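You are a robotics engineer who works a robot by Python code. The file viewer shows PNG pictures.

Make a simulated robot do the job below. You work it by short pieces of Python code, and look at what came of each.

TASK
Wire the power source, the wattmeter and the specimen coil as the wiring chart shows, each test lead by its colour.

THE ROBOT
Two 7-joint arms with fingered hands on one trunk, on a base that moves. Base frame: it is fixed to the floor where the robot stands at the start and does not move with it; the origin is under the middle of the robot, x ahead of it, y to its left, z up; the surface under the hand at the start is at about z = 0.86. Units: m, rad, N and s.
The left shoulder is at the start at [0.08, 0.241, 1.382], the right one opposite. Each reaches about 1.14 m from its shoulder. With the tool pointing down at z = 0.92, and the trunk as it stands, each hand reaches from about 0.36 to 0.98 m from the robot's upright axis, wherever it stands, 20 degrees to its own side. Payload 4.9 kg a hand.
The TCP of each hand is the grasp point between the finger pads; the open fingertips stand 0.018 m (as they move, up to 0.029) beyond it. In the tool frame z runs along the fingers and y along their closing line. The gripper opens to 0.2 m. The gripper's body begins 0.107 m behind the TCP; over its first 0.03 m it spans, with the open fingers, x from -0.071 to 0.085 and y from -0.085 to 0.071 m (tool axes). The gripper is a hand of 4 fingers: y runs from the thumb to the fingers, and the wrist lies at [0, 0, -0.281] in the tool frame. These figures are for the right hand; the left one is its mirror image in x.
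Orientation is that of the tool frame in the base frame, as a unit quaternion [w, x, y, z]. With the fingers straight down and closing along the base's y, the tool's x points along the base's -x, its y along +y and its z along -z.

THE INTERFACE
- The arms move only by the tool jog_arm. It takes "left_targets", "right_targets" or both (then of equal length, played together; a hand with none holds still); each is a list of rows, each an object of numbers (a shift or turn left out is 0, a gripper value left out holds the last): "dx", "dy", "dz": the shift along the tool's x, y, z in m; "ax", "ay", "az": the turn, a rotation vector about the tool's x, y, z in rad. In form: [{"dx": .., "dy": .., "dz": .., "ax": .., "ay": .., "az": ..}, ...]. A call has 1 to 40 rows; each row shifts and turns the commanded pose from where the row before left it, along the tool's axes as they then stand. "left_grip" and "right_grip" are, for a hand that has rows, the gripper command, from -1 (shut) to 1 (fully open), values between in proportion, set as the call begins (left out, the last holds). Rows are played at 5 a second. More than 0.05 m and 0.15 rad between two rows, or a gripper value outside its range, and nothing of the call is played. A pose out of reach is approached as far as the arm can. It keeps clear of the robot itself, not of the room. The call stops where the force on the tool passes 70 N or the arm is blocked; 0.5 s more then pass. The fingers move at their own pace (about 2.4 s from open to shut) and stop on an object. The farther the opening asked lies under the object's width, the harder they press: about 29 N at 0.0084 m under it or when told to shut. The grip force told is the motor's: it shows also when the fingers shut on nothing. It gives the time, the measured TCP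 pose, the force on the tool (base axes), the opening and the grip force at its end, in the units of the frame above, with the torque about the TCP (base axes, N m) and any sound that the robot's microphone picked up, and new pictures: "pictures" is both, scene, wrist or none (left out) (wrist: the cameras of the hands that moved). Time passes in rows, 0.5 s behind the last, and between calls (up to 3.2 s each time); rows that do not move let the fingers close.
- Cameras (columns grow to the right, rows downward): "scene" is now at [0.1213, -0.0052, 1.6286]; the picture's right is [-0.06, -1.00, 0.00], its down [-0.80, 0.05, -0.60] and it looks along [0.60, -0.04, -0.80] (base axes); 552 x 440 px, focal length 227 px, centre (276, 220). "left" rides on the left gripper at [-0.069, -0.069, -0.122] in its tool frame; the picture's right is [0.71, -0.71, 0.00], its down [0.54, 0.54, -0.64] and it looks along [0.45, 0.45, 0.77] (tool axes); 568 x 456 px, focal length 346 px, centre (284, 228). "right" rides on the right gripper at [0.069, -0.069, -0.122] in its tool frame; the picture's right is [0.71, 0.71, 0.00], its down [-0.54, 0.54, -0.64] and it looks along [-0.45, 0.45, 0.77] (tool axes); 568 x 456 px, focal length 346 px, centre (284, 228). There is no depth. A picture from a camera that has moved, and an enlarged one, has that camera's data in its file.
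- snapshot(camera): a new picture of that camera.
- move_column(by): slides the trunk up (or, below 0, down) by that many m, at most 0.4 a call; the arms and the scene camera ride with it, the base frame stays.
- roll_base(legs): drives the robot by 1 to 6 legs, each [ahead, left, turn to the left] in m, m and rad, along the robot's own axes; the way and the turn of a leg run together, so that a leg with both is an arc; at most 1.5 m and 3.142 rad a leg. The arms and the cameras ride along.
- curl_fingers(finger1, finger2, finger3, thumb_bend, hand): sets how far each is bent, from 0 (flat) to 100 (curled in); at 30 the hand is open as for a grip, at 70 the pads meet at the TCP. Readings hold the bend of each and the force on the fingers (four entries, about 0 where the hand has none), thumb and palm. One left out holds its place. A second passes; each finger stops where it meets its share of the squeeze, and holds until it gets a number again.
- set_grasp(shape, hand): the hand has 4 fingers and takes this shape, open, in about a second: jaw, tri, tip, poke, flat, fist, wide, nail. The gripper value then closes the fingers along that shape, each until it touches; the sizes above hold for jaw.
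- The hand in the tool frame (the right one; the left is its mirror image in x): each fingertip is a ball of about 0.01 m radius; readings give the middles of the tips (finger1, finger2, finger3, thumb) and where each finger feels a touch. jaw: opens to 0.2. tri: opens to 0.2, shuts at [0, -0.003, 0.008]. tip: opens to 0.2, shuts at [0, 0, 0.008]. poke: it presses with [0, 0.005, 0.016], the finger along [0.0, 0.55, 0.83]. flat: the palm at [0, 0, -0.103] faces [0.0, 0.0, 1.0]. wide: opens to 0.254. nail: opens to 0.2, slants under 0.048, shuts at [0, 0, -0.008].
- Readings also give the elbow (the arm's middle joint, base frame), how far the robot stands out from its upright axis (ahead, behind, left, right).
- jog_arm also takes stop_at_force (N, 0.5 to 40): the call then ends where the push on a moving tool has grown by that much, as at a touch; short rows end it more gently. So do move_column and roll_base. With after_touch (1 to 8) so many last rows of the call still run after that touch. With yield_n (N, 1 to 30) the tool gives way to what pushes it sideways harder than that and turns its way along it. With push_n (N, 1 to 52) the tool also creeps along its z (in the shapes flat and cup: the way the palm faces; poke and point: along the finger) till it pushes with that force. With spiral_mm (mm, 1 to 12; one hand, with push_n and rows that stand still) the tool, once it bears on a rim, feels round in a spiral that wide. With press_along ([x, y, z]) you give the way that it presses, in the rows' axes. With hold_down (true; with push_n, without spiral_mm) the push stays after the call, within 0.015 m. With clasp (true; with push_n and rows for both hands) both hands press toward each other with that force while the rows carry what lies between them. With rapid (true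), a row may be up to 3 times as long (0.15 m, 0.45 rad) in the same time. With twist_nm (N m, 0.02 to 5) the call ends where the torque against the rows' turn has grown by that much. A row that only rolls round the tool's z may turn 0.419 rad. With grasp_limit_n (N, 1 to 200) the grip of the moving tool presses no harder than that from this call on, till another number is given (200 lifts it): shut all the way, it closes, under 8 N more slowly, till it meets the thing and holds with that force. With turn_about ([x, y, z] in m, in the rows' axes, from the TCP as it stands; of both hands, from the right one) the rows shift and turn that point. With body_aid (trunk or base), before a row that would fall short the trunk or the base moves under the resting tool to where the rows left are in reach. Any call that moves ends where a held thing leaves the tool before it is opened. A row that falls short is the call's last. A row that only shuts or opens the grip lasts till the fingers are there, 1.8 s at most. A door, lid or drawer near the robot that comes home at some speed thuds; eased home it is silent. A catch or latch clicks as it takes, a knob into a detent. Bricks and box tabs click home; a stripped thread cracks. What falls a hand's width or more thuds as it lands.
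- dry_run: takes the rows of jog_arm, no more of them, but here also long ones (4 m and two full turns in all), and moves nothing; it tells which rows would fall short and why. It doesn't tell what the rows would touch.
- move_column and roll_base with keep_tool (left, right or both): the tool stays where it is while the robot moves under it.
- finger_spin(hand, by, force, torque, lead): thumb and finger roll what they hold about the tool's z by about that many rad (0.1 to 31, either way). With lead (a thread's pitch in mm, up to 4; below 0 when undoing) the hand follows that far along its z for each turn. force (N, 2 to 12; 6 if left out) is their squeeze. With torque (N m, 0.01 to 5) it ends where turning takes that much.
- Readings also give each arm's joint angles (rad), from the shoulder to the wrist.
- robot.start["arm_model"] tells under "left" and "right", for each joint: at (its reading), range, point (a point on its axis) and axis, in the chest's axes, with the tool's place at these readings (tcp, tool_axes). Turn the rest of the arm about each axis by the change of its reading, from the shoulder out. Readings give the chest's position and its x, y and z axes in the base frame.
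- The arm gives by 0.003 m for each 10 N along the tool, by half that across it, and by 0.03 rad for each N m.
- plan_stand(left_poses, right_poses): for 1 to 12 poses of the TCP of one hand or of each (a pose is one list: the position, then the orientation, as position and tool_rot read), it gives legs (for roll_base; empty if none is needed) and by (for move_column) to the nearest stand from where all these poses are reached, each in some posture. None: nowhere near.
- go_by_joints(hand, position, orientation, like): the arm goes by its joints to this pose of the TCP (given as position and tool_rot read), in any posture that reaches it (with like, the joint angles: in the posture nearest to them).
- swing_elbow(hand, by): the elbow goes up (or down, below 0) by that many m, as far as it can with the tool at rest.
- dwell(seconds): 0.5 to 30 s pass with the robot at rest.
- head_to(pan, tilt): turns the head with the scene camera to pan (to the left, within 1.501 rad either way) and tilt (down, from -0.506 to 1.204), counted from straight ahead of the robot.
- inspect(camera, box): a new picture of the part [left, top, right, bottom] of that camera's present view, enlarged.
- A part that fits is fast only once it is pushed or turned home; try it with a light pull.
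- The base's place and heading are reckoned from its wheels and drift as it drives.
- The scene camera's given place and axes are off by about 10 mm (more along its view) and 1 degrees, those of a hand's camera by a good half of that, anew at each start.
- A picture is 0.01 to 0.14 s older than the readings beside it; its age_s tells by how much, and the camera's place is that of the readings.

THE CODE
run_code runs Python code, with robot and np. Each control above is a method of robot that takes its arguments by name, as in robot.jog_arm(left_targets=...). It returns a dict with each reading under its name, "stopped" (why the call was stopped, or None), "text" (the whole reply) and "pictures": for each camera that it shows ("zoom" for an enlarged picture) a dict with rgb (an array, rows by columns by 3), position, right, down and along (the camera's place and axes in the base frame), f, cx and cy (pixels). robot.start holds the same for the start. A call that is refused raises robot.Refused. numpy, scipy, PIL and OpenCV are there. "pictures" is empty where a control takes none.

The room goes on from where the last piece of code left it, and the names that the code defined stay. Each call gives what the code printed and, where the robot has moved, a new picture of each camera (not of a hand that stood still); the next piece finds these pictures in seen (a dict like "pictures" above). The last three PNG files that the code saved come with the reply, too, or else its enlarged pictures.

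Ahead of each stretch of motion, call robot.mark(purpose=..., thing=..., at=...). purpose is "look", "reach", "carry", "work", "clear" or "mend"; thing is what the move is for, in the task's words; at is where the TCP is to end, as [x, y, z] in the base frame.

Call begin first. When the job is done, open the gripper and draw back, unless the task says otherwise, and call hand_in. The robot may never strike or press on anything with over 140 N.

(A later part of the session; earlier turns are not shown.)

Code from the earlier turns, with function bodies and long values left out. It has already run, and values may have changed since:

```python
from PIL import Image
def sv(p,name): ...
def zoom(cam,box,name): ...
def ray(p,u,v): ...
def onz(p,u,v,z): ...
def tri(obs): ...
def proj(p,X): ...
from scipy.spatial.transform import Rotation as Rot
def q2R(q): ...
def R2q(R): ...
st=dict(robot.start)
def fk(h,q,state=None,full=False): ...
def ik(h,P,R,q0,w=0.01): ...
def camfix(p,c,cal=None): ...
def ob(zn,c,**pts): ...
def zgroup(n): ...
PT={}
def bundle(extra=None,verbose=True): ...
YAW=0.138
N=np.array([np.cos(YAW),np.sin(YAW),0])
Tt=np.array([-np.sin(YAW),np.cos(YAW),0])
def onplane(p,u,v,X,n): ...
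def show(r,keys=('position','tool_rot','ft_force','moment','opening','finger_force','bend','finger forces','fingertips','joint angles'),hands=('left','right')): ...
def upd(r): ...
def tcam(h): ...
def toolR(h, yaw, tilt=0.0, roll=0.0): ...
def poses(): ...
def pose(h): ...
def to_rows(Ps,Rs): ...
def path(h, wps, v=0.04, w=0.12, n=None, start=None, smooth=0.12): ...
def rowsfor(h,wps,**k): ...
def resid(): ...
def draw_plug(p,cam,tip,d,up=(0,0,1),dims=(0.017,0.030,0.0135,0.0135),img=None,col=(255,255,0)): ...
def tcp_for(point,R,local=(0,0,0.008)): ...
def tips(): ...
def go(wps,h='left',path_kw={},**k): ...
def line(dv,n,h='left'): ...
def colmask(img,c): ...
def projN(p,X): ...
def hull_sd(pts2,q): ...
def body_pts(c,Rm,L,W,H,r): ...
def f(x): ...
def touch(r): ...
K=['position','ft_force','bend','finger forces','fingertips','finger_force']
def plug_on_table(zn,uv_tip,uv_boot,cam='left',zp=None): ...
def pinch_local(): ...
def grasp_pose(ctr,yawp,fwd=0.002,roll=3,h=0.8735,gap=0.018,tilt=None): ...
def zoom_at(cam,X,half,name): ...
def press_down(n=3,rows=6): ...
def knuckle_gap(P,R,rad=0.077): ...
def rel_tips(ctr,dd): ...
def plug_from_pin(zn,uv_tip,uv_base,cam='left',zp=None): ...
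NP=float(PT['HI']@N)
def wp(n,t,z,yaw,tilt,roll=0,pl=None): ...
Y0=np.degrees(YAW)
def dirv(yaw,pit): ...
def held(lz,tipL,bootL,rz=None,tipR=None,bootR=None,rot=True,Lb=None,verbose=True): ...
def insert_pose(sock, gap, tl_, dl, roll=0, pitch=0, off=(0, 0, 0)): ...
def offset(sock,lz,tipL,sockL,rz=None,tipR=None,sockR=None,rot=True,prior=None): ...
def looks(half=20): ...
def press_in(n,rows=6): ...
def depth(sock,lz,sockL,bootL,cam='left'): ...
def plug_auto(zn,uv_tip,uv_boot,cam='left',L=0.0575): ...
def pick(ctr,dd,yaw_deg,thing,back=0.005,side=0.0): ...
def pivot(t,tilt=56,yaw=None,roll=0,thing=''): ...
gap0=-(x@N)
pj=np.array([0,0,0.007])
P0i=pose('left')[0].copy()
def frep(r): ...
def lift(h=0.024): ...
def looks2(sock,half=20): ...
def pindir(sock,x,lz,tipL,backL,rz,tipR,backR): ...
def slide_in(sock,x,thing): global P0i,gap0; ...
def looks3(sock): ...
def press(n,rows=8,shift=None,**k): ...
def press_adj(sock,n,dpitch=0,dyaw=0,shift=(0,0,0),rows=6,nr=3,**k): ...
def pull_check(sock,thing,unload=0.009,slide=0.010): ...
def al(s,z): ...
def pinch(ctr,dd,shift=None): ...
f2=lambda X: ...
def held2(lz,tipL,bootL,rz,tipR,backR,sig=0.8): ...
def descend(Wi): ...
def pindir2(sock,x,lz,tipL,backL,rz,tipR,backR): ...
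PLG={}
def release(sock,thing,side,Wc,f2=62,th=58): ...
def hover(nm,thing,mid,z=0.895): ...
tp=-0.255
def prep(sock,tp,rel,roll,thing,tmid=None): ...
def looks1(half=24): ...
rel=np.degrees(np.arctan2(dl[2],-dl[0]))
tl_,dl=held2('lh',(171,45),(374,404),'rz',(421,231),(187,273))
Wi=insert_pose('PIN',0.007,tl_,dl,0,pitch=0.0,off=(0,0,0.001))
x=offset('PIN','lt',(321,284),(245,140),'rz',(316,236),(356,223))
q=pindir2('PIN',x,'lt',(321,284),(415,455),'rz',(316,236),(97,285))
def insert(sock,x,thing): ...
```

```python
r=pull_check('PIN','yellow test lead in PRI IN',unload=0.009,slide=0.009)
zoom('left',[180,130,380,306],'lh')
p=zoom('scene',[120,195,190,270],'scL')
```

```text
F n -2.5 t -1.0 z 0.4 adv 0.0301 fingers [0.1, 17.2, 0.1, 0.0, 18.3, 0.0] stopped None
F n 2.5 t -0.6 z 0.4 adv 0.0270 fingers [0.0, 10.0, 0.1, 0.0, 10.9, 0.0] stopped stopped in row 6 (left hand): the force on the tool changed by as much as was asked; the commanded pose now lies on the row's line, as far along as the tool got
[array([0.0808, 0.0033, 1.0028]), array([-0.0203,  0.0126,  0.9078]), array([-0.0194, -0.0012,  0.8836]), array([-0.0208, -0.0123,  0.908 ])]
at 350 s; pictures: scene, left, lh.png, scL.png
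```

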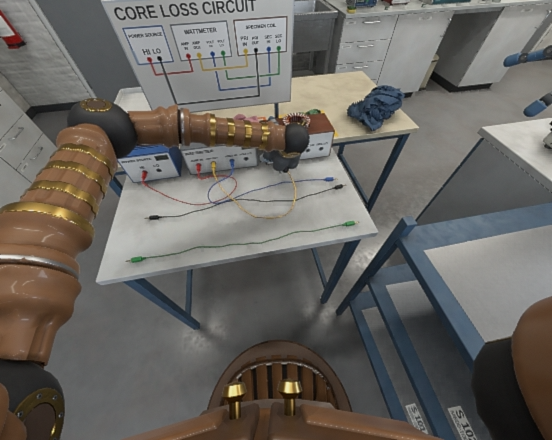

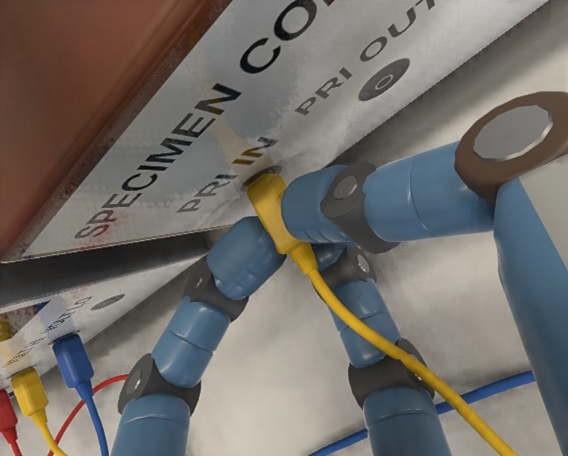

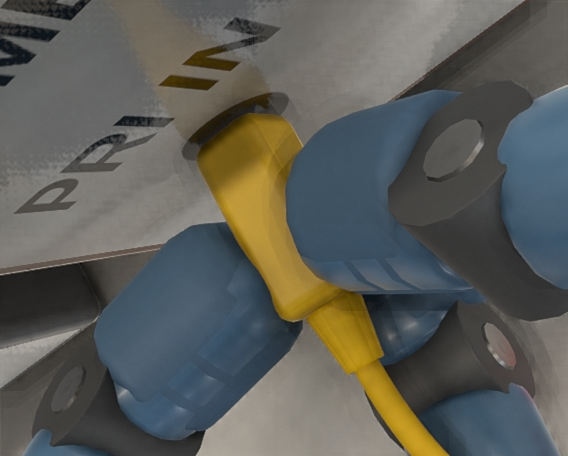

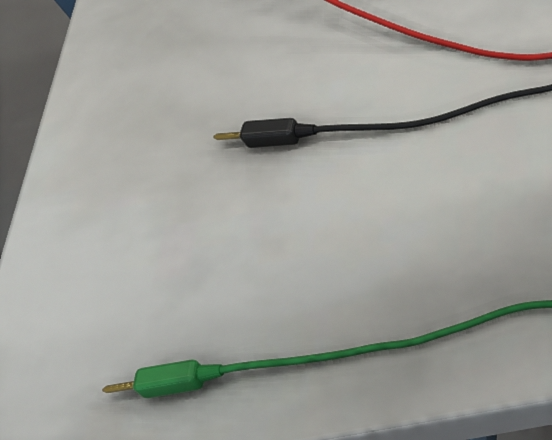

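```python
PLG['blackL']=plug_on_table('scL',(213,136),(316,129),'scene')
r=release('PIN','yellow test lead in PRI IN',1,wp(0.675,-0.15,0.995,25,30,0,pl=pj))
r=hover('blackL','black test lead (first plug)',[wp(0.635,0.11,0.985,70,8)])
```

```text
plug [0.5941 0.2701 0.8667] yaw 91.3 len 0.0577 n,t 0.6256 0.1858
F n -1.0 t -0.3 z -0.8 adv 0.0269 fingers [0.0, 0.0, 0.1, 0.0, 0.0, 0.0] stopped None
[11.0, 70.0, 69.0, 59.0]
rows 14 stopped None err [-0.0002  0.0012 -0.0013] [-0.007 -0.002 -0.006] F [-0.5, -0.7, 0.1]
F n -0.6 t -0.6 z 0.1 adv -0.1028 fingers [0.0, 0.0, 0.1, 0.1, 0.0, 0.0] stopped None
[14.0, 66.0, 70.0, 57.0]
rows 18 stopped None err [-0.0006  0.0004  0.0015] [0.001 0.001 0.006] F [-0.1, -0.3, 0.2]
t 358.4 stopped None
  left position [0.5936, 0.2655, 0.889]
  left bend [0.0, 71.0, 0.0, 60.0]
  left opening 0.0242
  left joint angles [1.222, 1.463, -1.634, 2.018, -1.696, 1.56, 0.831]
at 358 s; pictures: scene, left, lp.png
```

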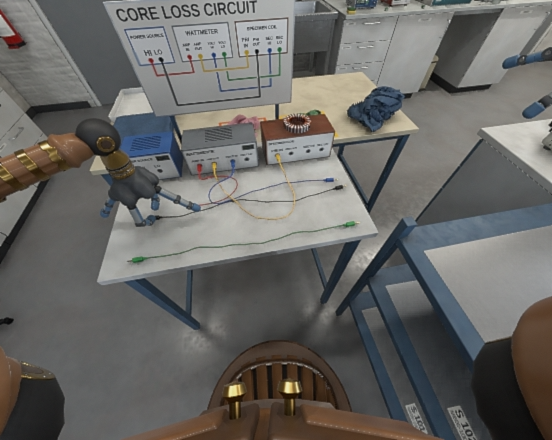

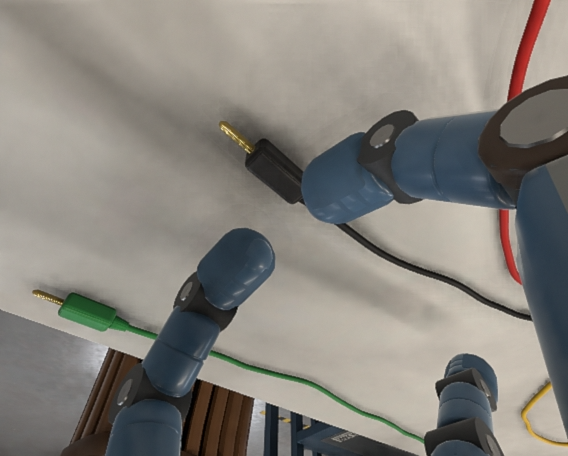

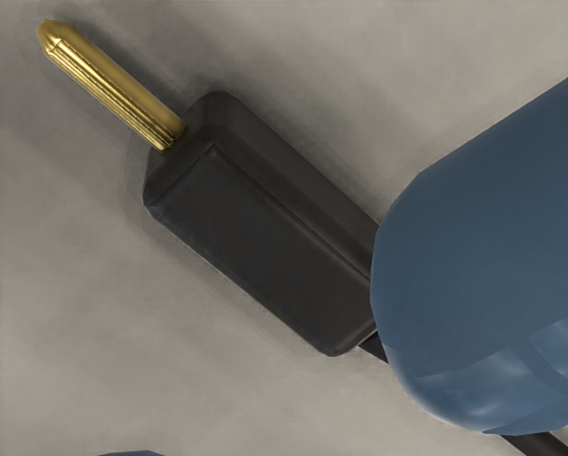

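```python
c1,d1,y1=plug_from_pin('lp',(42,24),(173,138)); c0=PLG['blackL'][0]; print(c1-c0)
if np.linalg.norm(c1-c0)<0.004:
    cc=(2*c1+c0)/3; yw=(np.degrees(y1)+91.3)/2; dd=dirv(np.radians(yw),0)
    r=pick(cc,dd,yw,'black test lead (first plug)')
    zoom('left',[190,130,370,290],'lh')
```

```text
plug [0.5934 0.2705 0.8667] yaw 91.2 pin 0.0171
[-0.0007  0.0005  0.    ]
rows 6 stopped None err [-0.0007  0.0001 -0.0001] [ 0.004  0.004 -0.002] F [0.3, -0.2, -0.5]
[array([-0.0046,  0.023 ,  0.872 ]), array([-0.0053, -0.0209,  0.8717])]
press [0.2, 0.5, 2.8] [0.5928, 0.2652, 0.8621] [0.1, 1.1, 0.1, 0.0, 1.7, 0.0]
t 362.5 stopped None
  left position [0.5922, 0.2642, 0.8614]
  left ft_force [0.9, 0.3, 4.6]
  left bend [12.0, 74.0, 10.0, 63.0]
  left finger forces [2.3, 3.7, 2.3, 0.0, 3.7, 0.0]
  left fingertips [[-0.1367, -0.0003, -0.0061], [-0.0004, 0.0132, -0.0087], [0.1381, -0.0002, -0.0061], [0.0002, -0.014, -0.0091]]
  left finger_force 5.0
  left opening 0.011
['left_touch: [[-0.1367, 0.0001, 0.0014], [0.0005, 0.0071, -0.0089], [0.1382, -0.001, 0.0021], [0.0005, -0.0061, -0.0085]]']
[array([-0.0057,  0.0148,  0.8701]), array([-0.0064, -0.0124,  0.8705])]
at 362 s; pictures: scene, left, lh.png
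```

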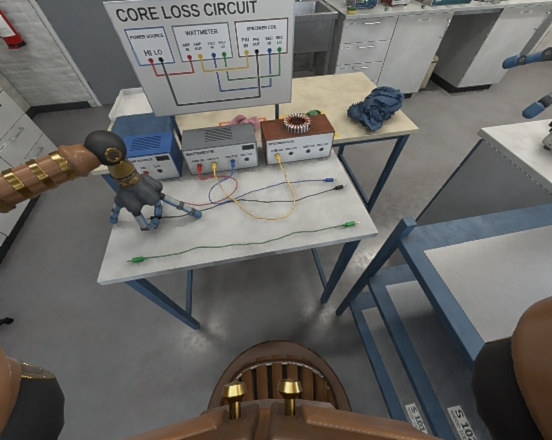

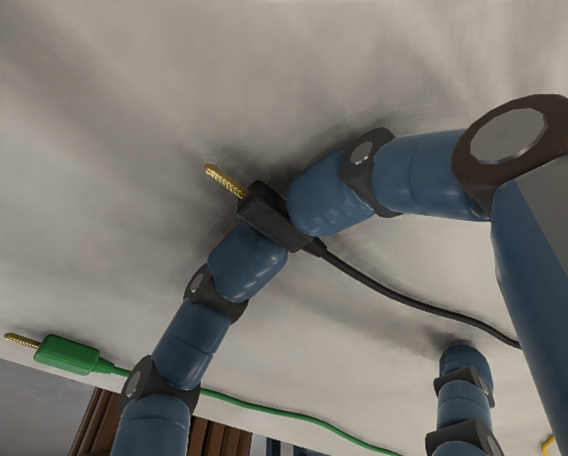

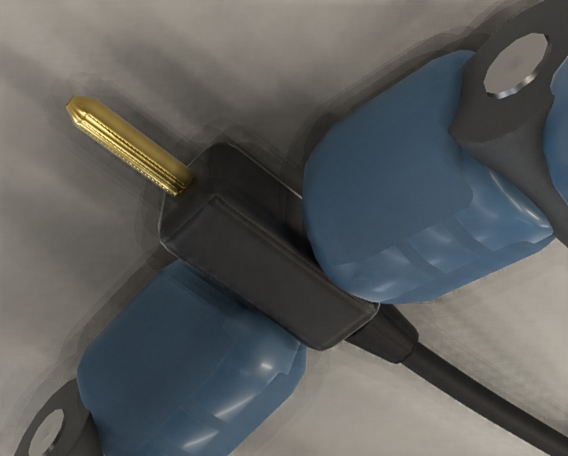

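```python
tp=0.142
We=wp(NP+0.011,tp,1.012,Y0,56)
robot.mark(purpose='carry',thing='black test lead (first plug) to power source LO',at=list(map(float,We[0])))
r=lift()
if r['left_opening']>0.004 and r['left_finger forces'][1]>1.5:
    r=go([wp(0.65,0.165,0.975,58,20),wp(0.735,0.145,1.022,20,46),We],path_kw=dict(v=0.022))
    show(r,hands=['left'],keys=['position','ft_force','finger forces','opening'])
    if r['left_finger forces'][1]>1.5 and r['left_opening']>0.004 and r['stopped'] is None:
        r=pivot(tp,56,thing='black test lead (first plug)')
looks1(20)
```

```text
lift [0.1, 3.8, 0.1, 0.0, 3.7, 0.0] 0.011 0.027209557144503533
rows 19 stopped None err [ 0.0003  0.001  -0.0006] [-0.004 -0.004  0.007] F [0.6, -0.8, 0.7]
t 367.9 stopped None
  left position [0.8074, 0.2565, 1.0072]
  left ft_force [0.6, -0.8, 0.7]
  left finger forces [0.1, 3.7, 0.0, 0.1, 3.8, 0.0]
  left opening 0.011
rows 11 stopped stopped in row 11 (left hand): the force on the tool changed by as much as was asked; the commanded pose now lies on the row's line, as far along as the tool got err [-0.0021  0.0009  0.0049] [-0.001 -0.004 -0.   ] F [-0.1, -0.7, 3.5]
t 370.6 stopped stopped in row 11 (left hand): the force on the tool changed by as much as was asked; the commanded pose now lies on the row's line, as far along as the tool got
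  left position [0.8258, 0.2593, 0.9847]
  left ft_force [-0.1, -0.7, 3.5]
  left bend [22.0, 74.0, 20.0, 63.0]
  left finger forces [0.1, 3.8, 0.1, 0.0, 4.7, 0.0]
  left fingertips [[-0.1203, 0.0006, 0.0041], [-0.0001, 0.0129, -0.0092], [0.124, 0.0005, 0.0035], [0.0004, -0.0142, -0.0093]]
  left finger_force 4.9
  left opening 0.011
['left_touch: [-, [0.0001, 0.0061, -0.0036], -, [0.0019, -0.0073, -0.0035]]']
[array([0.8954, 0.2697, 1.0824]), array([0.8165, 0.271 , 0.9899]), array([0.7603, 0.2506, 0.8797]), array([0.8199, 0.2441, 0.9896])]
at 371 s; pictures: scene, left, lh.png, rz.png
```

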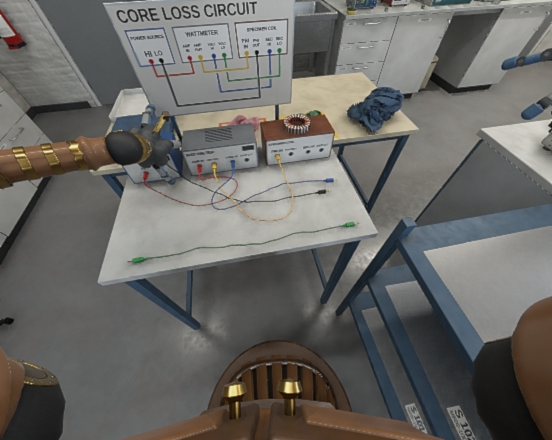

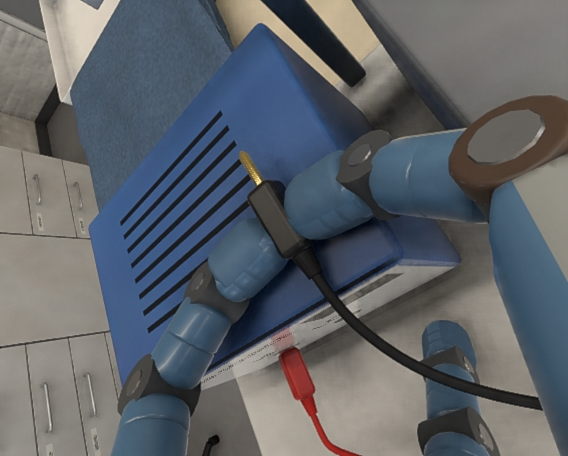

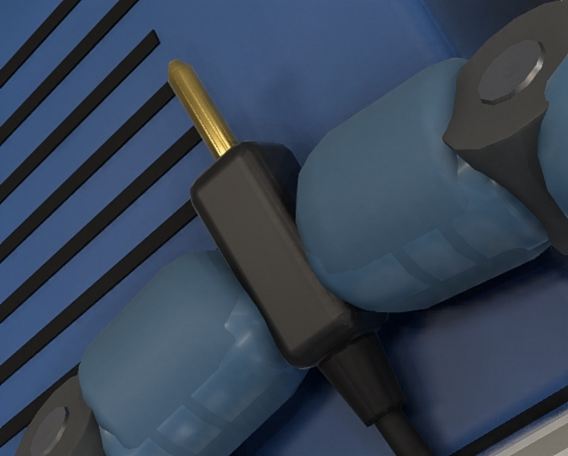

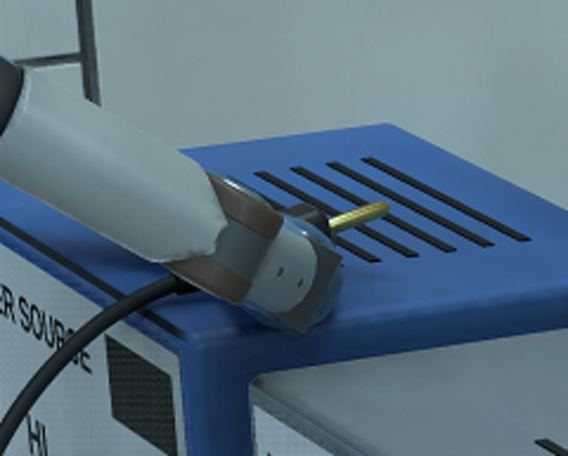

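```python
tl_,dl=held2('lh',(174,61),(383,418),'rz',(389,206),(178,284))
rel=np.degrees(np.arctan2(dl[2],-dl[0]))
r=prep('LO',tp,rel,21,'black test lead (first plug) to power source LO',tmid=0.16); looks1(17)
```

```text
tip [0.8545 0.2609 0.9952] yaw 5.9 pitch 13.3 | pinch behind tip 0.0367 off [-0.0007  0.0003  0.003 ] | rel 42.9 res [-0.1  0.  -0.1  0.1 -0.5  1.   0. ]
rows 9 stopped None err [-0.0011 -0.0022 -0.0016] [ 0.002  0.005 -0.002] F [0.6, 0.1, 0.8]
[0.0, 16.0, 0.0, 0.0, 16.1, 0.1] 0.0074 0.02543816031084006
[10.0, 74.0, 40.0, 63.0] [0.1, 16.0, 0.0, 0.0, 16.0, 0.1]
rows 8 stopped None err [-0.0005  0.0012 -0.0006] [ 0.001 -0.002 -0.001] F [-0.2, 1.2, 0.1]
[6.0, 74.0, 53.0, 63.0] [0.0, 15.9, 0.0, 0.0, 16.1, 0.0]
t 376.9 stopped None
  left position [0.7313, 0.2829, 0.9623]
  left ft_force [-0.1, 0.1, -0.3]
  left bend [6.0, 73.0, 62.0, 63.0]
  left finger forces [0.0, 16.7, 0.0, 0.1, 16.8, 0.0]
  left fingertips [[-0.1387, 0.0008, -0.0106], [0.0007, 0.0142, -0.0084], [0.0263, 0.0003, 0.0132], [-0.0001, -0.01, -0.0107]]
  left finger_force 16.4
['left_touch: [-, [-0.0014, 0.0075, -0.0073], -, [-0.0006, -0.0042, -0.0108]]']
[array([0.8295, 0.2601, 1.0582]), array([0.7236, 0.2932, 0.9727]), array([0.7198, 0.2916, 0.9366]), array([0.7258, 0.2699, 0.9661])]
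at 377 s; pictures: scene, left, lh.png, rz.png
```

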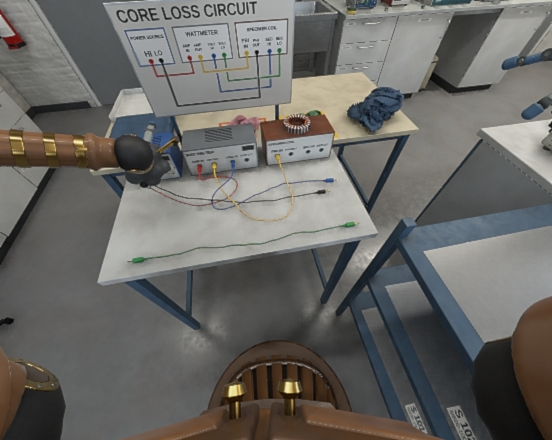

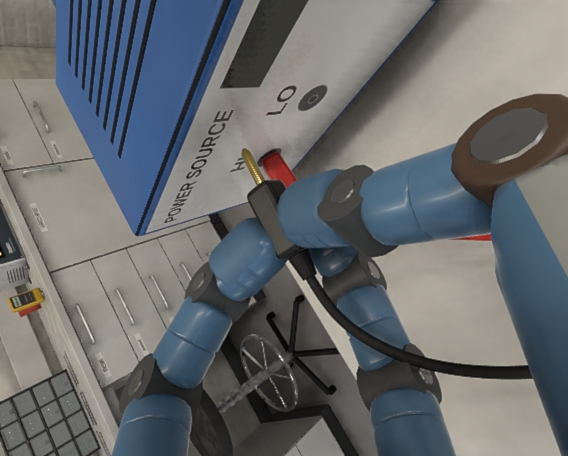

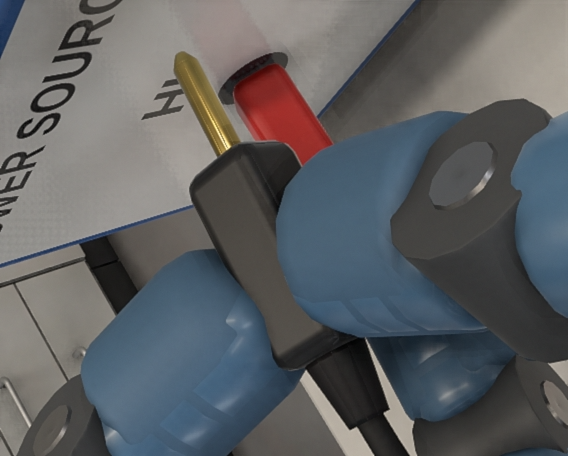

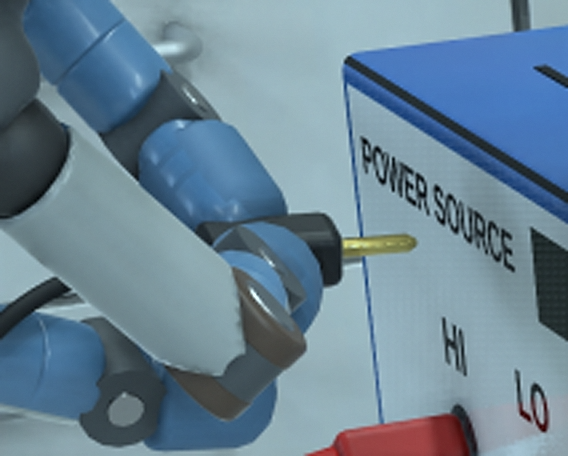

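```python
tl_,dl=held2('lh',(180,53),(368,420),'rz',(416,242),(343,247.5))
Wi=insert_pose('LO',0.007,tl_,dl,21,pitch=0.0,off=(0,0,0.001))
print(np.degrees(Rot.from_matrix(Wi[1]@pose('left')[1].T).as_rotvec()),knuckle_gap(*Wi),[np.round(Wi[0]+Wi[1]@np.array(t),4) for t in st['left_fingertips']])
robot.mark(purpose='carry',thing='black test lead (first plug) to power source LO',at=list(map(float,Wi[0])))
r=descend(Wi); looks2('LO',16)
```

```text
tip [0.7634 0.2838 0.966 ] yaw 2.2 pitch -1.4 | pinch behind tip 0.0389 off [ 0.0001 -0.0008  0.0025] | rel 42.3 res [-0.1 -0.1  0.1  0.1 -0.1  0.9  0.2]
[ 0.1288 -1.3655  5.7487] 0.05198889275887199 [array([0.8439, 0.2691, 0.9984]), array([0.7372, 0.2916, 0.9104]), array([0.7345, 0.2898, 0.8743]), array([0.742 , 0.2687, 0.9039])]
rows 9 stopped None err [ 0.0013 -0.0002  0.0002] [-0.001 -0.002 -0.001] F [0.0, 0.0, -0.1]
[6.0, 73.0, 64.0, 63.0]
rows 5 stopped None err [-0.0009 -0.0001 -0.0001] [ 0.     0.    -0.002] F [-0.2, 0.1, 0.7]
t 380.5 stopped None
  left position [0.7453, 0.2821, 0.9001]
  left ft_force [-0.2, 0.1, 0.7]
  left bend [6.0, 73.0, 64.0, 63.0]
  left finger forces [0.0, 17.0, 0.0, 0.0, 17.0, 0.1]
  left fingertips [[-0.1387, 0.0008, -0.0106], [0.0007, 0.0142, -0.0084], [0.0215, 0.0001, 0.0118], [-0.0001, -0.01, -0.0107]]
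  left finger_force 17.7
['left_touch: [-, [-0.001, 0.0085, -0.0068], -, [0.0006, -0.0041, -0.0094]]']
[array([0.843 , 0.2688, 0.9982]), array([0.7364, 0.2915, 0.9103]), array([0.7364, 0.2886, 0.8782]), array([0.741 , 0.2686, 0.9037])]
at 381 s; pictures: scene, left, rz.png, lt.png
```

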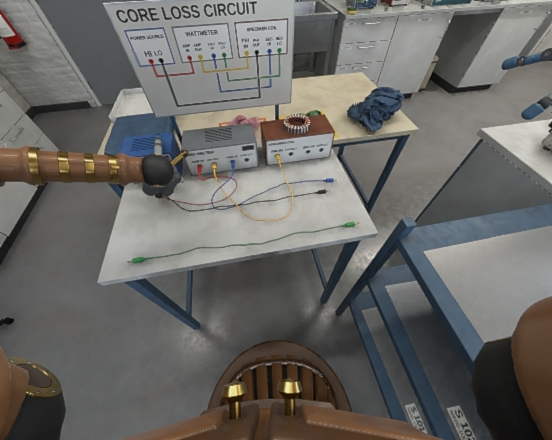

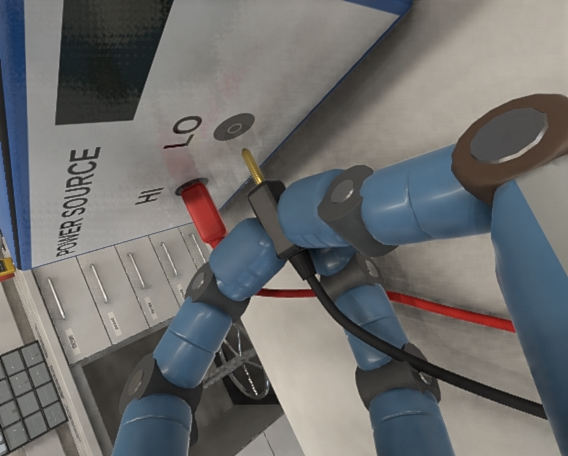

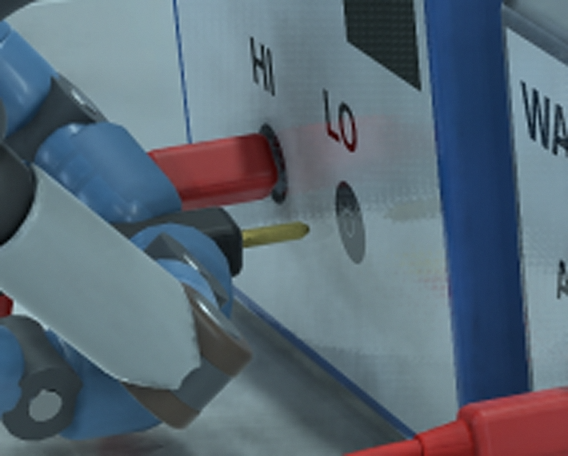

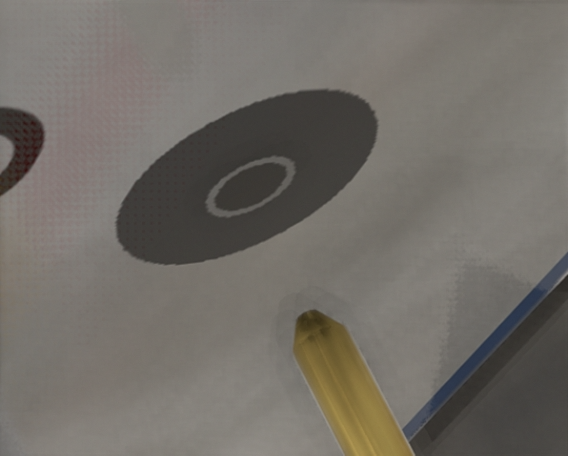

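```python
x=offset('LO','lt',(310,314),(251,186),'rz',(309,230),(349,223))
q=pindir2('LO',x,'lt',(310,314),(379,455),'rz',(309,230),(243,238.5))
if abs(np.degrees(q[0]-YAW))<2.5 and abs(np.degrees(q[1]))<2.5 and np.linalg.norm(x-(x@N)*N)<0.005:
    r=insert('LO',x,'black test lead plug into power source LO')
```

```text
socket seen at [-0.0002  0.0012  0.0003] px err [-11.3  11.4]
tip - socket: n -0.0091  t 0.0010  z -0.0004 res [-0.  -0.   0.1 -0.1]
pin yaw err -0.6 pitch -0.8
gap0 0.0091
F n -7.9 t 0.1 z 0.0 adv 0.0203 fingers [0.0, 19.7, 0.0, 0.1, 19.4, 0.0] stopped None
['left_touch: [-, [0.0005, 0.0082, -0.0068], -, [0.0001, -0.0036, -0.01]]']
F n -15.2 t 1.0 z 1.0 adv 0.0306 fingers [0.0, 22.1, 0.1, 0.1, 19.7, 0.0] stopped None
  mean n -13.0 t 1.6 z 1.2 moment [0.03, -0.08, -0.05]
['left_touch: [-, [0.0027, 0.0082, -0.0057], -, [0.0009, -0.0052, -0.0081]]']
beyond first touch 0.0216
at 385 s; pictures: scene, left, rz.png, lh.png
```

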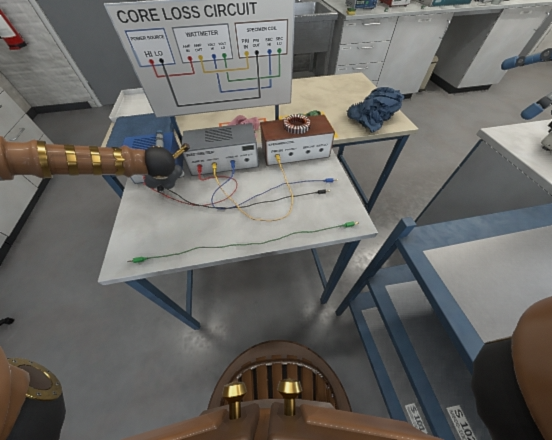

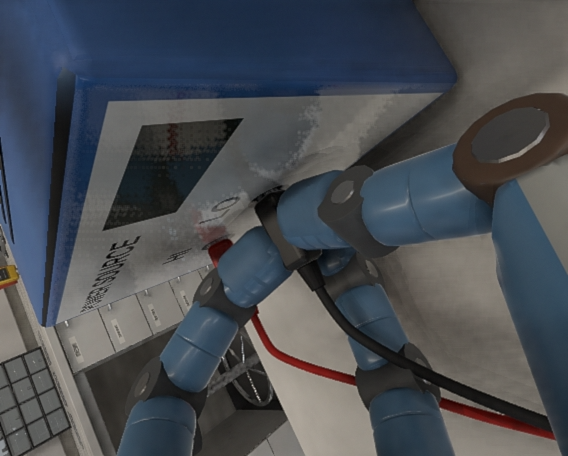

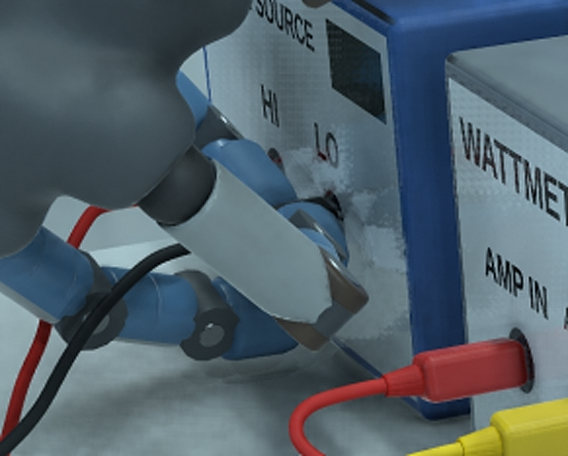

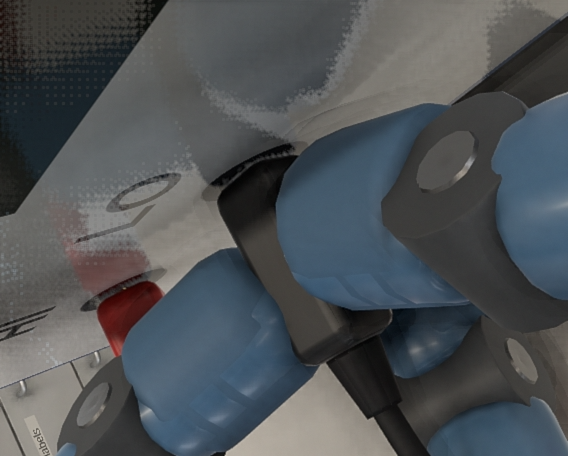

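```python
r=pull_check('LO','black test lead in power source LO',unload=0.008,slide=0.009)
zoom('left',[180,130,380,306],'lh')
p=zoom('scene',[110,225,180,285],'scL')
```

```text
F n -0.8 t 3.1 z 1.5 adv 0.0308 fingers [0.1, 18.8, 0.0, 0.0, 16.4, 0.0] stopped None
F n 0.3 t -0.6 z -1.1 adv 0.0202 fingers [0.1, 3.2, 0.0, 0.1, 3.0, 0.0] stopped None
[array([ 0.075 , -0.0269,  0.9998]), array([-0.0278,  0.0119,  0.9112]), array([-0.024 ,  0.0052,  0.8845]), array([-0.0257, -0.0147,  0.9047])]
at 388 s; pictures: scene, left, lh.png, scL.png
```

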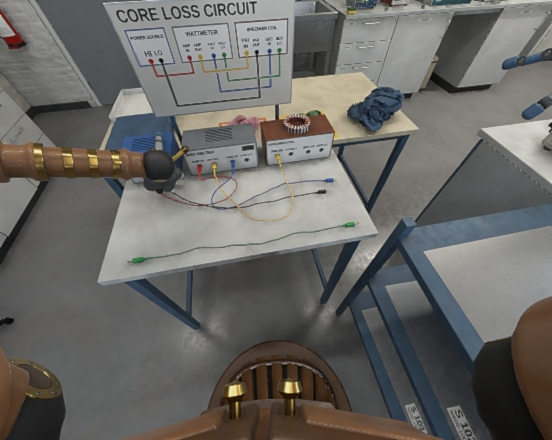

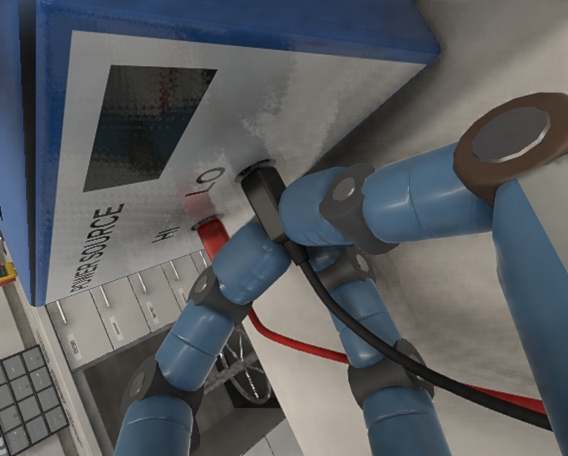

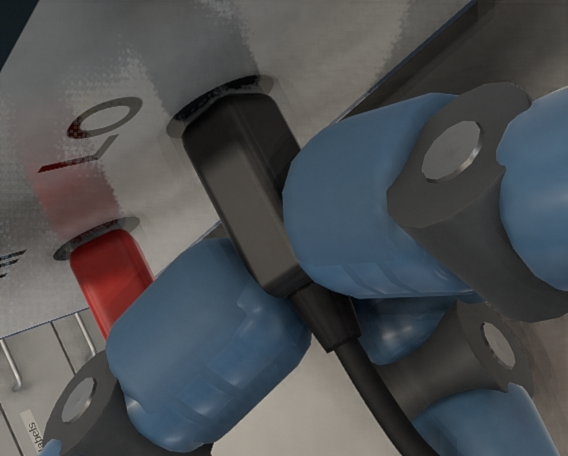

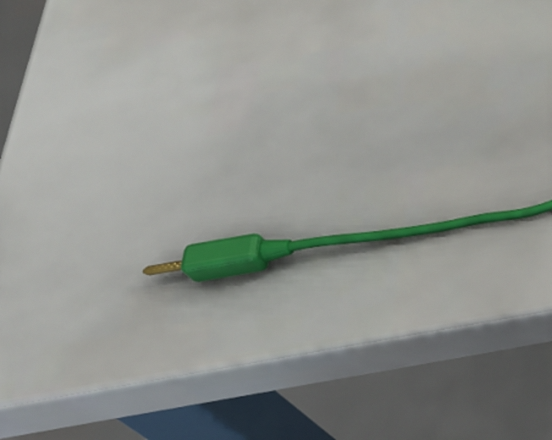

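```python
PLG['greenL']=plug_on_table('scL',(143,271),(291,246),'scene')
r=release('LO','black test lead in power source LO',1,wp(0.66,0.215,0.995,38,28,6,pl=pj))
r=hover('greenL','green test lead (first plug)',[wp(0.53,0.213,0.965,74,8)])
```

```text
plug [0.4403 0.2798 0.8667] yaw 97.8 len 0.057 n,t 0.4746 0.2165
F n -0.2 t 0.5 z 0.4 adv 0.0200 fingers [0.1, 0.0, 0.0, 0.1, 0.0, 0.0] stopped None
[6.0, 71.0, 70.0, 60.0]
rows 13 stopped None err [0.0009 0.0002 0.0022] [-0.     0.002  0.001] F [0.6, 0.1, 0.3]
F n 0.6 t 0.0 z 0.3 adv -0.1186 fingers [0.1, 0.0, 0.0, 0.0, 0.1, 0.0] stopped None
[6.0, 71.0, 70.0, 57.0]
rows 12 stopped None err [-0.0004 -0.0008 -0.0006] [0.003 0.003 0.001] F [-0.2, -0.3, 0.4]
t 394.9 stopped None
  left position [0.4406, 0.274, 0.8869]
  left bend [5.0, 71.0, 0.0, 60.0]
  left opening 0.0232
  left joint angles [1.499, 1.536, -1.742, 2.402, -1.723, 1.485, 1.052]
at 395 s; pictures: scene, left, lp.png
```

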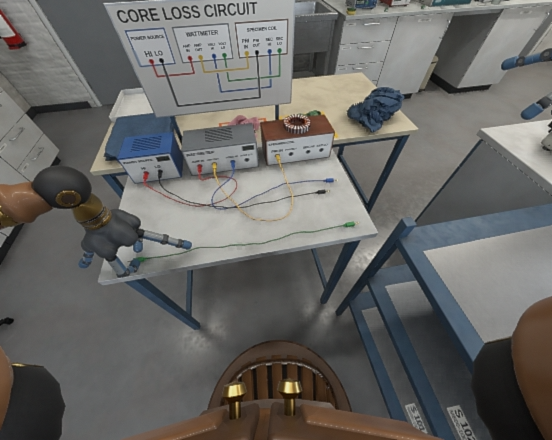

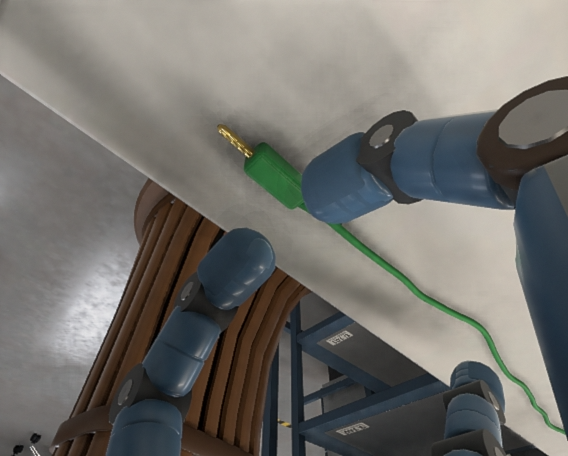

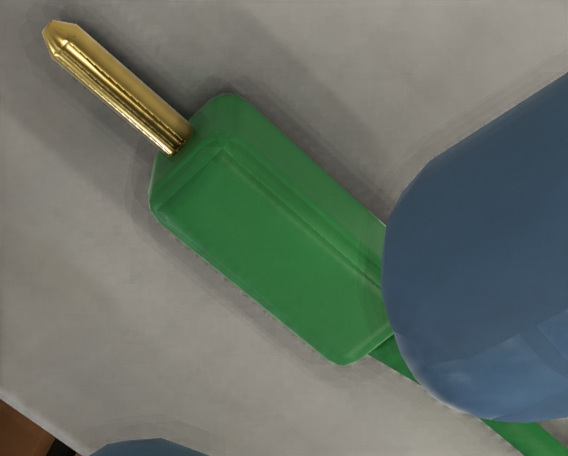

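```python
c1,d1,y1=plug_from_pin('lp',(46,26),(181,141)); c0=PLG['greenL'][0]; print(c1-c0)
if np.linalg.norm(c1-c0)<0.004:
    cc=(2*c1+c0)/3; yw=(np.degrees(y1)+97.3)/2; dd=dirv(np.radians(yw),0)
    r=pick(cc,dd,yw,'green test lead (first plug)')
    zoom('left',[190,130,370,290],'lh')
```

```text
plug [0.4404 0.279  0.8667] yaw 98.0 pin 0.0171
[ 0.0001 -0.0008  0.    ]
rows 6 stopped None err [-0.0021 -0.0002  0.0004] [0.001 0.002 0.004] F [0.1, 0.6, -0.4]
[array([-0.0055,  0.023 ,  0.8732]), array([-0.0043, -0.0193,  0.8726])]
press [0.6, -0.9, 3.0] [0.4399, 0.2738, 0.8615] [0.0, 1.9, 0.1, 0.0, 1.9, 0.0]
t 399.0 stopped None
  left position [0.4399, 0.2735, 0.8615]
  left ft_force [0.5, -0.2, 3.2]
  left bend [16.0, 73.0, 10.0, 63.0]
  left finger forces [0.0, 5.5, 0.4, 0.0, 5.5, 0.0]
  left fingertips [[-0.131, 0.0001, -0.0015], [0.0006, 0.0157, -0.0079], [0.1377, 0.0, -0.0067], [0.0004, -0.0138, -0.0077]]
  left finger_force 4.8
  left opening 0.0089
['left_touch: [-, [-0.0003, 0.0081, -0.0078], [0.1379, -0.0002, 0.0016], [0.0006, -0.0071, -0.0073]]']
[array([-0.0062,  0.0169,  0.8694]), array([-0.0059, -0.0126,  0.8692])]
at 399 s; pictures: scene, left, lh.png
```

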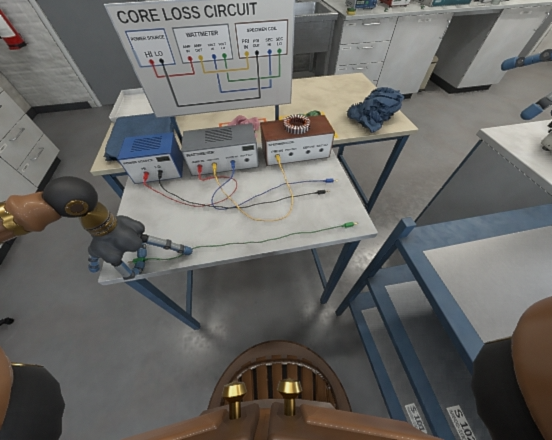

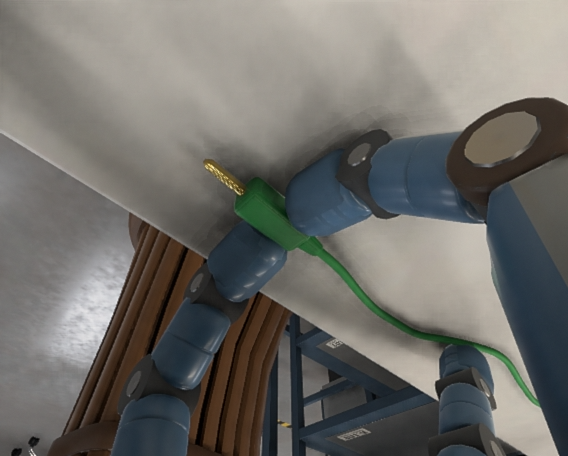

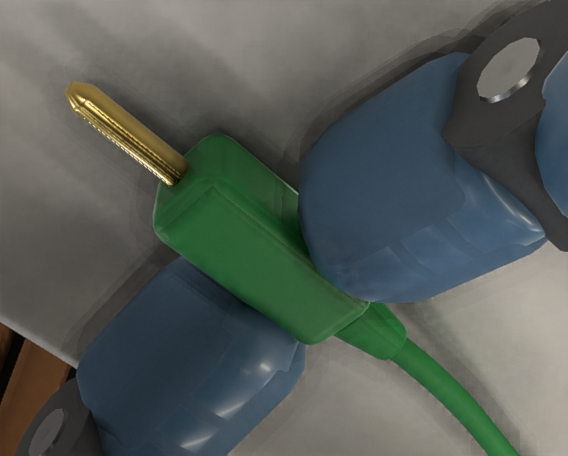

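```python
tp=-0.150
We=wp(NP+0.011,tp,1.012,Y0,56)
robot.mark(purpose='carry',thing='green test lead (first plug) to wattmeter VOLT LO',at=list(map(float,We[0])))
r=lift()
if r['left_opening']>0.004 and r['left_finger forces'][1]>1.5:
    r=go([wp(0.56,0.17,0.975,66,16),wp(0.70,0.0,1.035,26,40),wp(NP-0.035,-0.135,1.025,Y0+2,53),We],path_kw=dict(v=0.025))
    show(r,hands=['left'],keys=['position','ft_force','finger forces','opening'])
    if r['left_finger forces'][1]>1.5 and r['left_opening']>0.004 and r['stopped'] is None:
        r=pivot(tp,56,thing='green test lead (first plug)')
looks1(26)
```

```text
lift [0.1, 4.8, 0.1, 0.1, 4.7, 0.0] 0.0086 0.0295013559010429
rows 25 stopped None err [-0.001  -0.0038 -0.0019] [ 0.     0.001 -0.006] F [-0.5, 1.3, -0.5]
t 405.7 stopped None
  left position [0.8463, -0.0376, 1.0059]
  left ft_force [-0.5, 1.3, -0.5]
  left finger forces [0.0, 4.8, 0.1, 0.0, 4.8, 0.0]
  left opening 0.0086
rows 11 stopped stopped in row 10 (left hand): the force on the tool changed by as much as was asked; the commanded pose now lies on the row's line, as far along as the tool got err [-0.0038  0.0012  0.0051] [0.001 0.005 0.004] F [-0.6, -0.3, 1.1]
t 408.3 stopped stopped in row 10 (left hand): the force on the tool changed by as much as was asked; the commanded pose now lies on the row's line, as far along as the tool got
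  left position [0.8643, -0.0297, 0.9849]
  left ft_force [-0.6, -0.3, 1.1]
  left bend [22.0, 74.0, 17.0, 63.0]
  left finger forces [0.0, 4.3, 0.1, 0.0, 4.1, 0.0]
  left fingertips [[-0.1212, -0.0004, 0.0039], [-0.0002, 0.0125, -0.0094], [0.1279, -0.0001, 0.0008], [0.0004, -0.0128, -0.008]]
  left finger_force 5.5
  left opening 0.0085
['left_touch: [-, [0.0002, 0.0056, -0.0063], -, [-0.0014, -0.0069, -0.0048]]']
[array([ 0.9352, -0.0202,  1.0828]), array([ 0.855 , -0.0184,  0.9904]), array([ 0.7936, -0.0396,  0.8788]), array([ 0.8593, -0.0433,  0.989 ])]
at 408 s; pictures: scene, left, lh.png, rz.png
```

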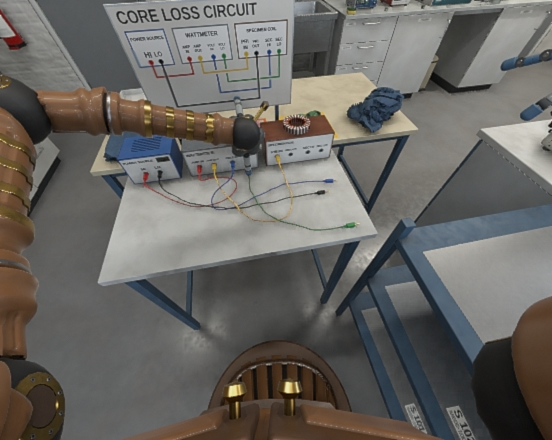

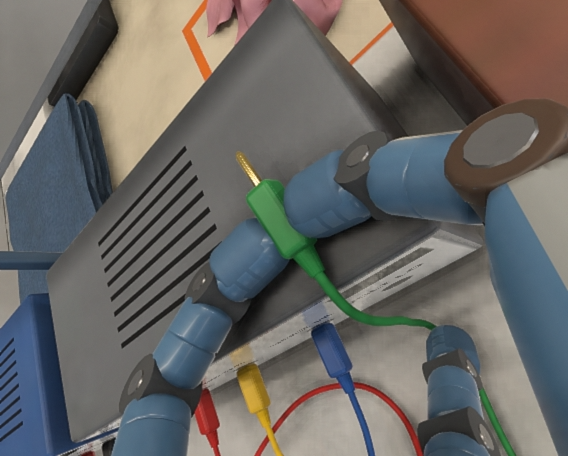

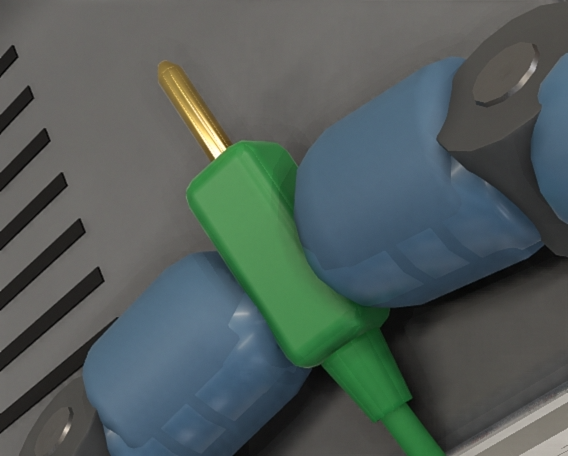

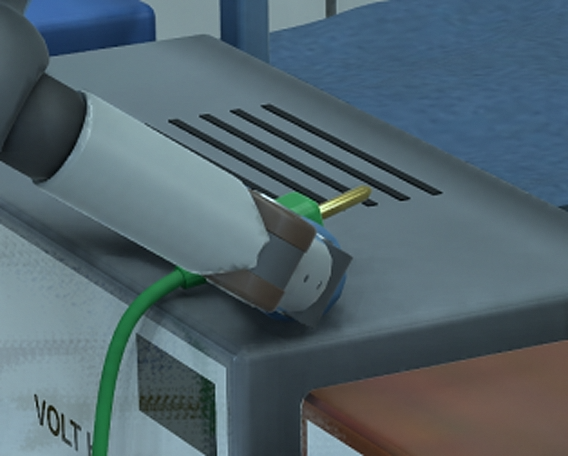

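```python
tl_,dl=held2('lh',(164,62),(393,410),'rz',(371,190),(180,281))
rel=np.degrees(np.arctan2(dl[2],-dl[0]))
r=prep('VLO',tp,rel+1,19,'green test lead (first plug) to wattmeter VOLT LO',tmid=-0.142); looks1(26)
```

```text
tip [ 0.8917 -0.0253  0.9976] yaw 8.1 pitch 15.8 | pinch behind tip 0.0358 off [-0.0004 -0.0007  0.0019] | rel 39.9 res [-0.1 -0.2  0.3  0.2  0.5  0.7  0.3]
rows 9 stopped None err [-0.0015 -0.     -0.0005] [ 0.005 -0.     0.001] F [0.9, -1.2, 0.3]
[0.0, 17.1, 0.0, 0.0, 17.0, 0.1] 0.0058 0.02572119748378755
[13.0, 74.0, 38.0, 64.0] [0.0, 17.2, 0.0, 0.0, 17.1, 0.1]
rows 8 stopped None err [0.0009 0.0001 0.0003] [-0.005 -0.007  0.001] F [1.0, 0.3, 1.2]
[10.0, 74.0, 52.0, 64.0] [0.0, 17.1, 0.1, 0.0, 17.1, 0.0]
t 414.5 stopped None
  left position [0.7776, -0.0393, 0.9621]
  left ft_force [0.3, -0.2, -0.1]
  left bend [10.0, 73.0, 59.0, 95.0]
  left finger forces [0.1, 17.9, 0.0, 0.0, 17.9, 0.1]
  left fingertips [[-0.1389, -0.0004, -0.0091], [-0.0007, 0.0135, -0.0065], [0.0333, -0.0004, 0.0146], [0.0002, -0.0108, -0.008]]
  left finger_force 18.0
['left_touch: [-, [-0.0014, 0.009, -0.0015], -, [-0.0008, -0.0055, -0.002]]']
[array([ 0.8795, -0.0571,  1.0552]), array([ 0.7723, -0.0289,  0.9715]), array([ 0.7609, -0.0314,  0.9308]), array([ 0.7739, -0.0521,  0.9642])]
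at 415 s; pictures: scene, left, lh.png, rz.png
```

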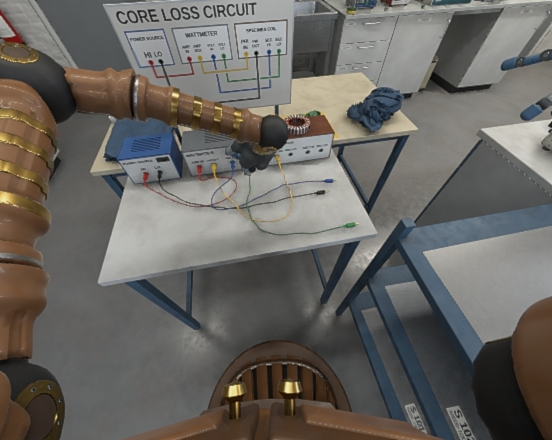

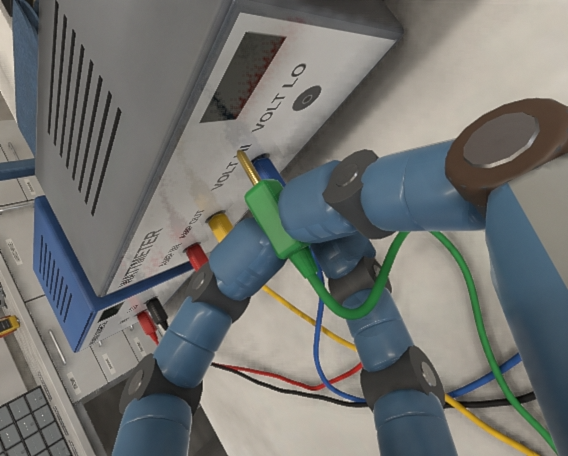

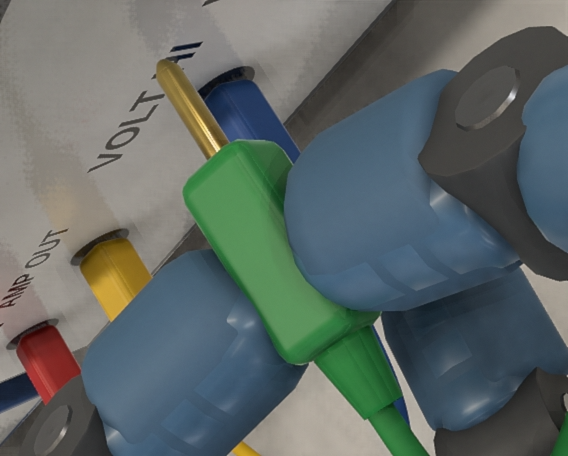

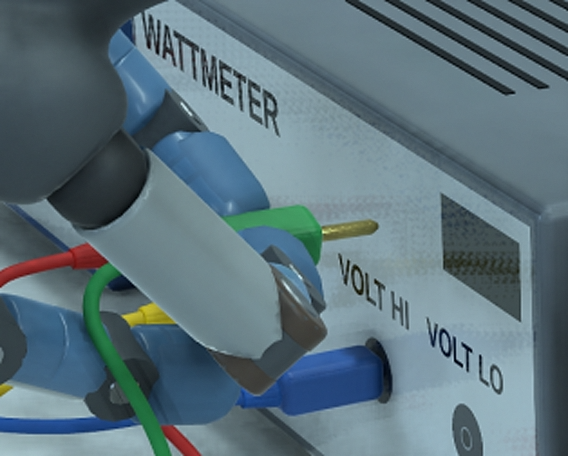

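```python
r=upd(robot.curl_fingers(finger3=68,hand='left')); show(r,hands=['left'],keys=K); touch(r); print(tips()); looks1(26)
```

```text
t 415.7 stopped None
  left position [0.7776, -0.0393, 0.9621]
  left ft_force [-0.2, 0.0, 0.2]
  left bend [10.0, 73.0, 67.0, 63.0]
  left finger forces [0.0, 18.6, 0.0, 0.0, 18.6, 0.0]
  left fingertips [[-0.1389, -0.0004, -0.0091], [0.0017, 0.0142, -0.008], [0.0158, -0.0001, 0.0085], [0.0004, -0.0088, -0.0105]]
  left finger_force 18.5
['left_touch: [-, [-0.0001, 0.009, -0.0072], -, [0.0001, -0.0037, -0.0085]]']
[array([ 0.8795, -0.0571,  1.0552]), array([ 0.7694, -0.0285,  0.9713]), array([ 0.7706, -0.0349,  0.9461]), array([ 0.772 , -0.051 ,  0.9665])]
at 416 s; pictures: scene, lh.png, rz.png
```

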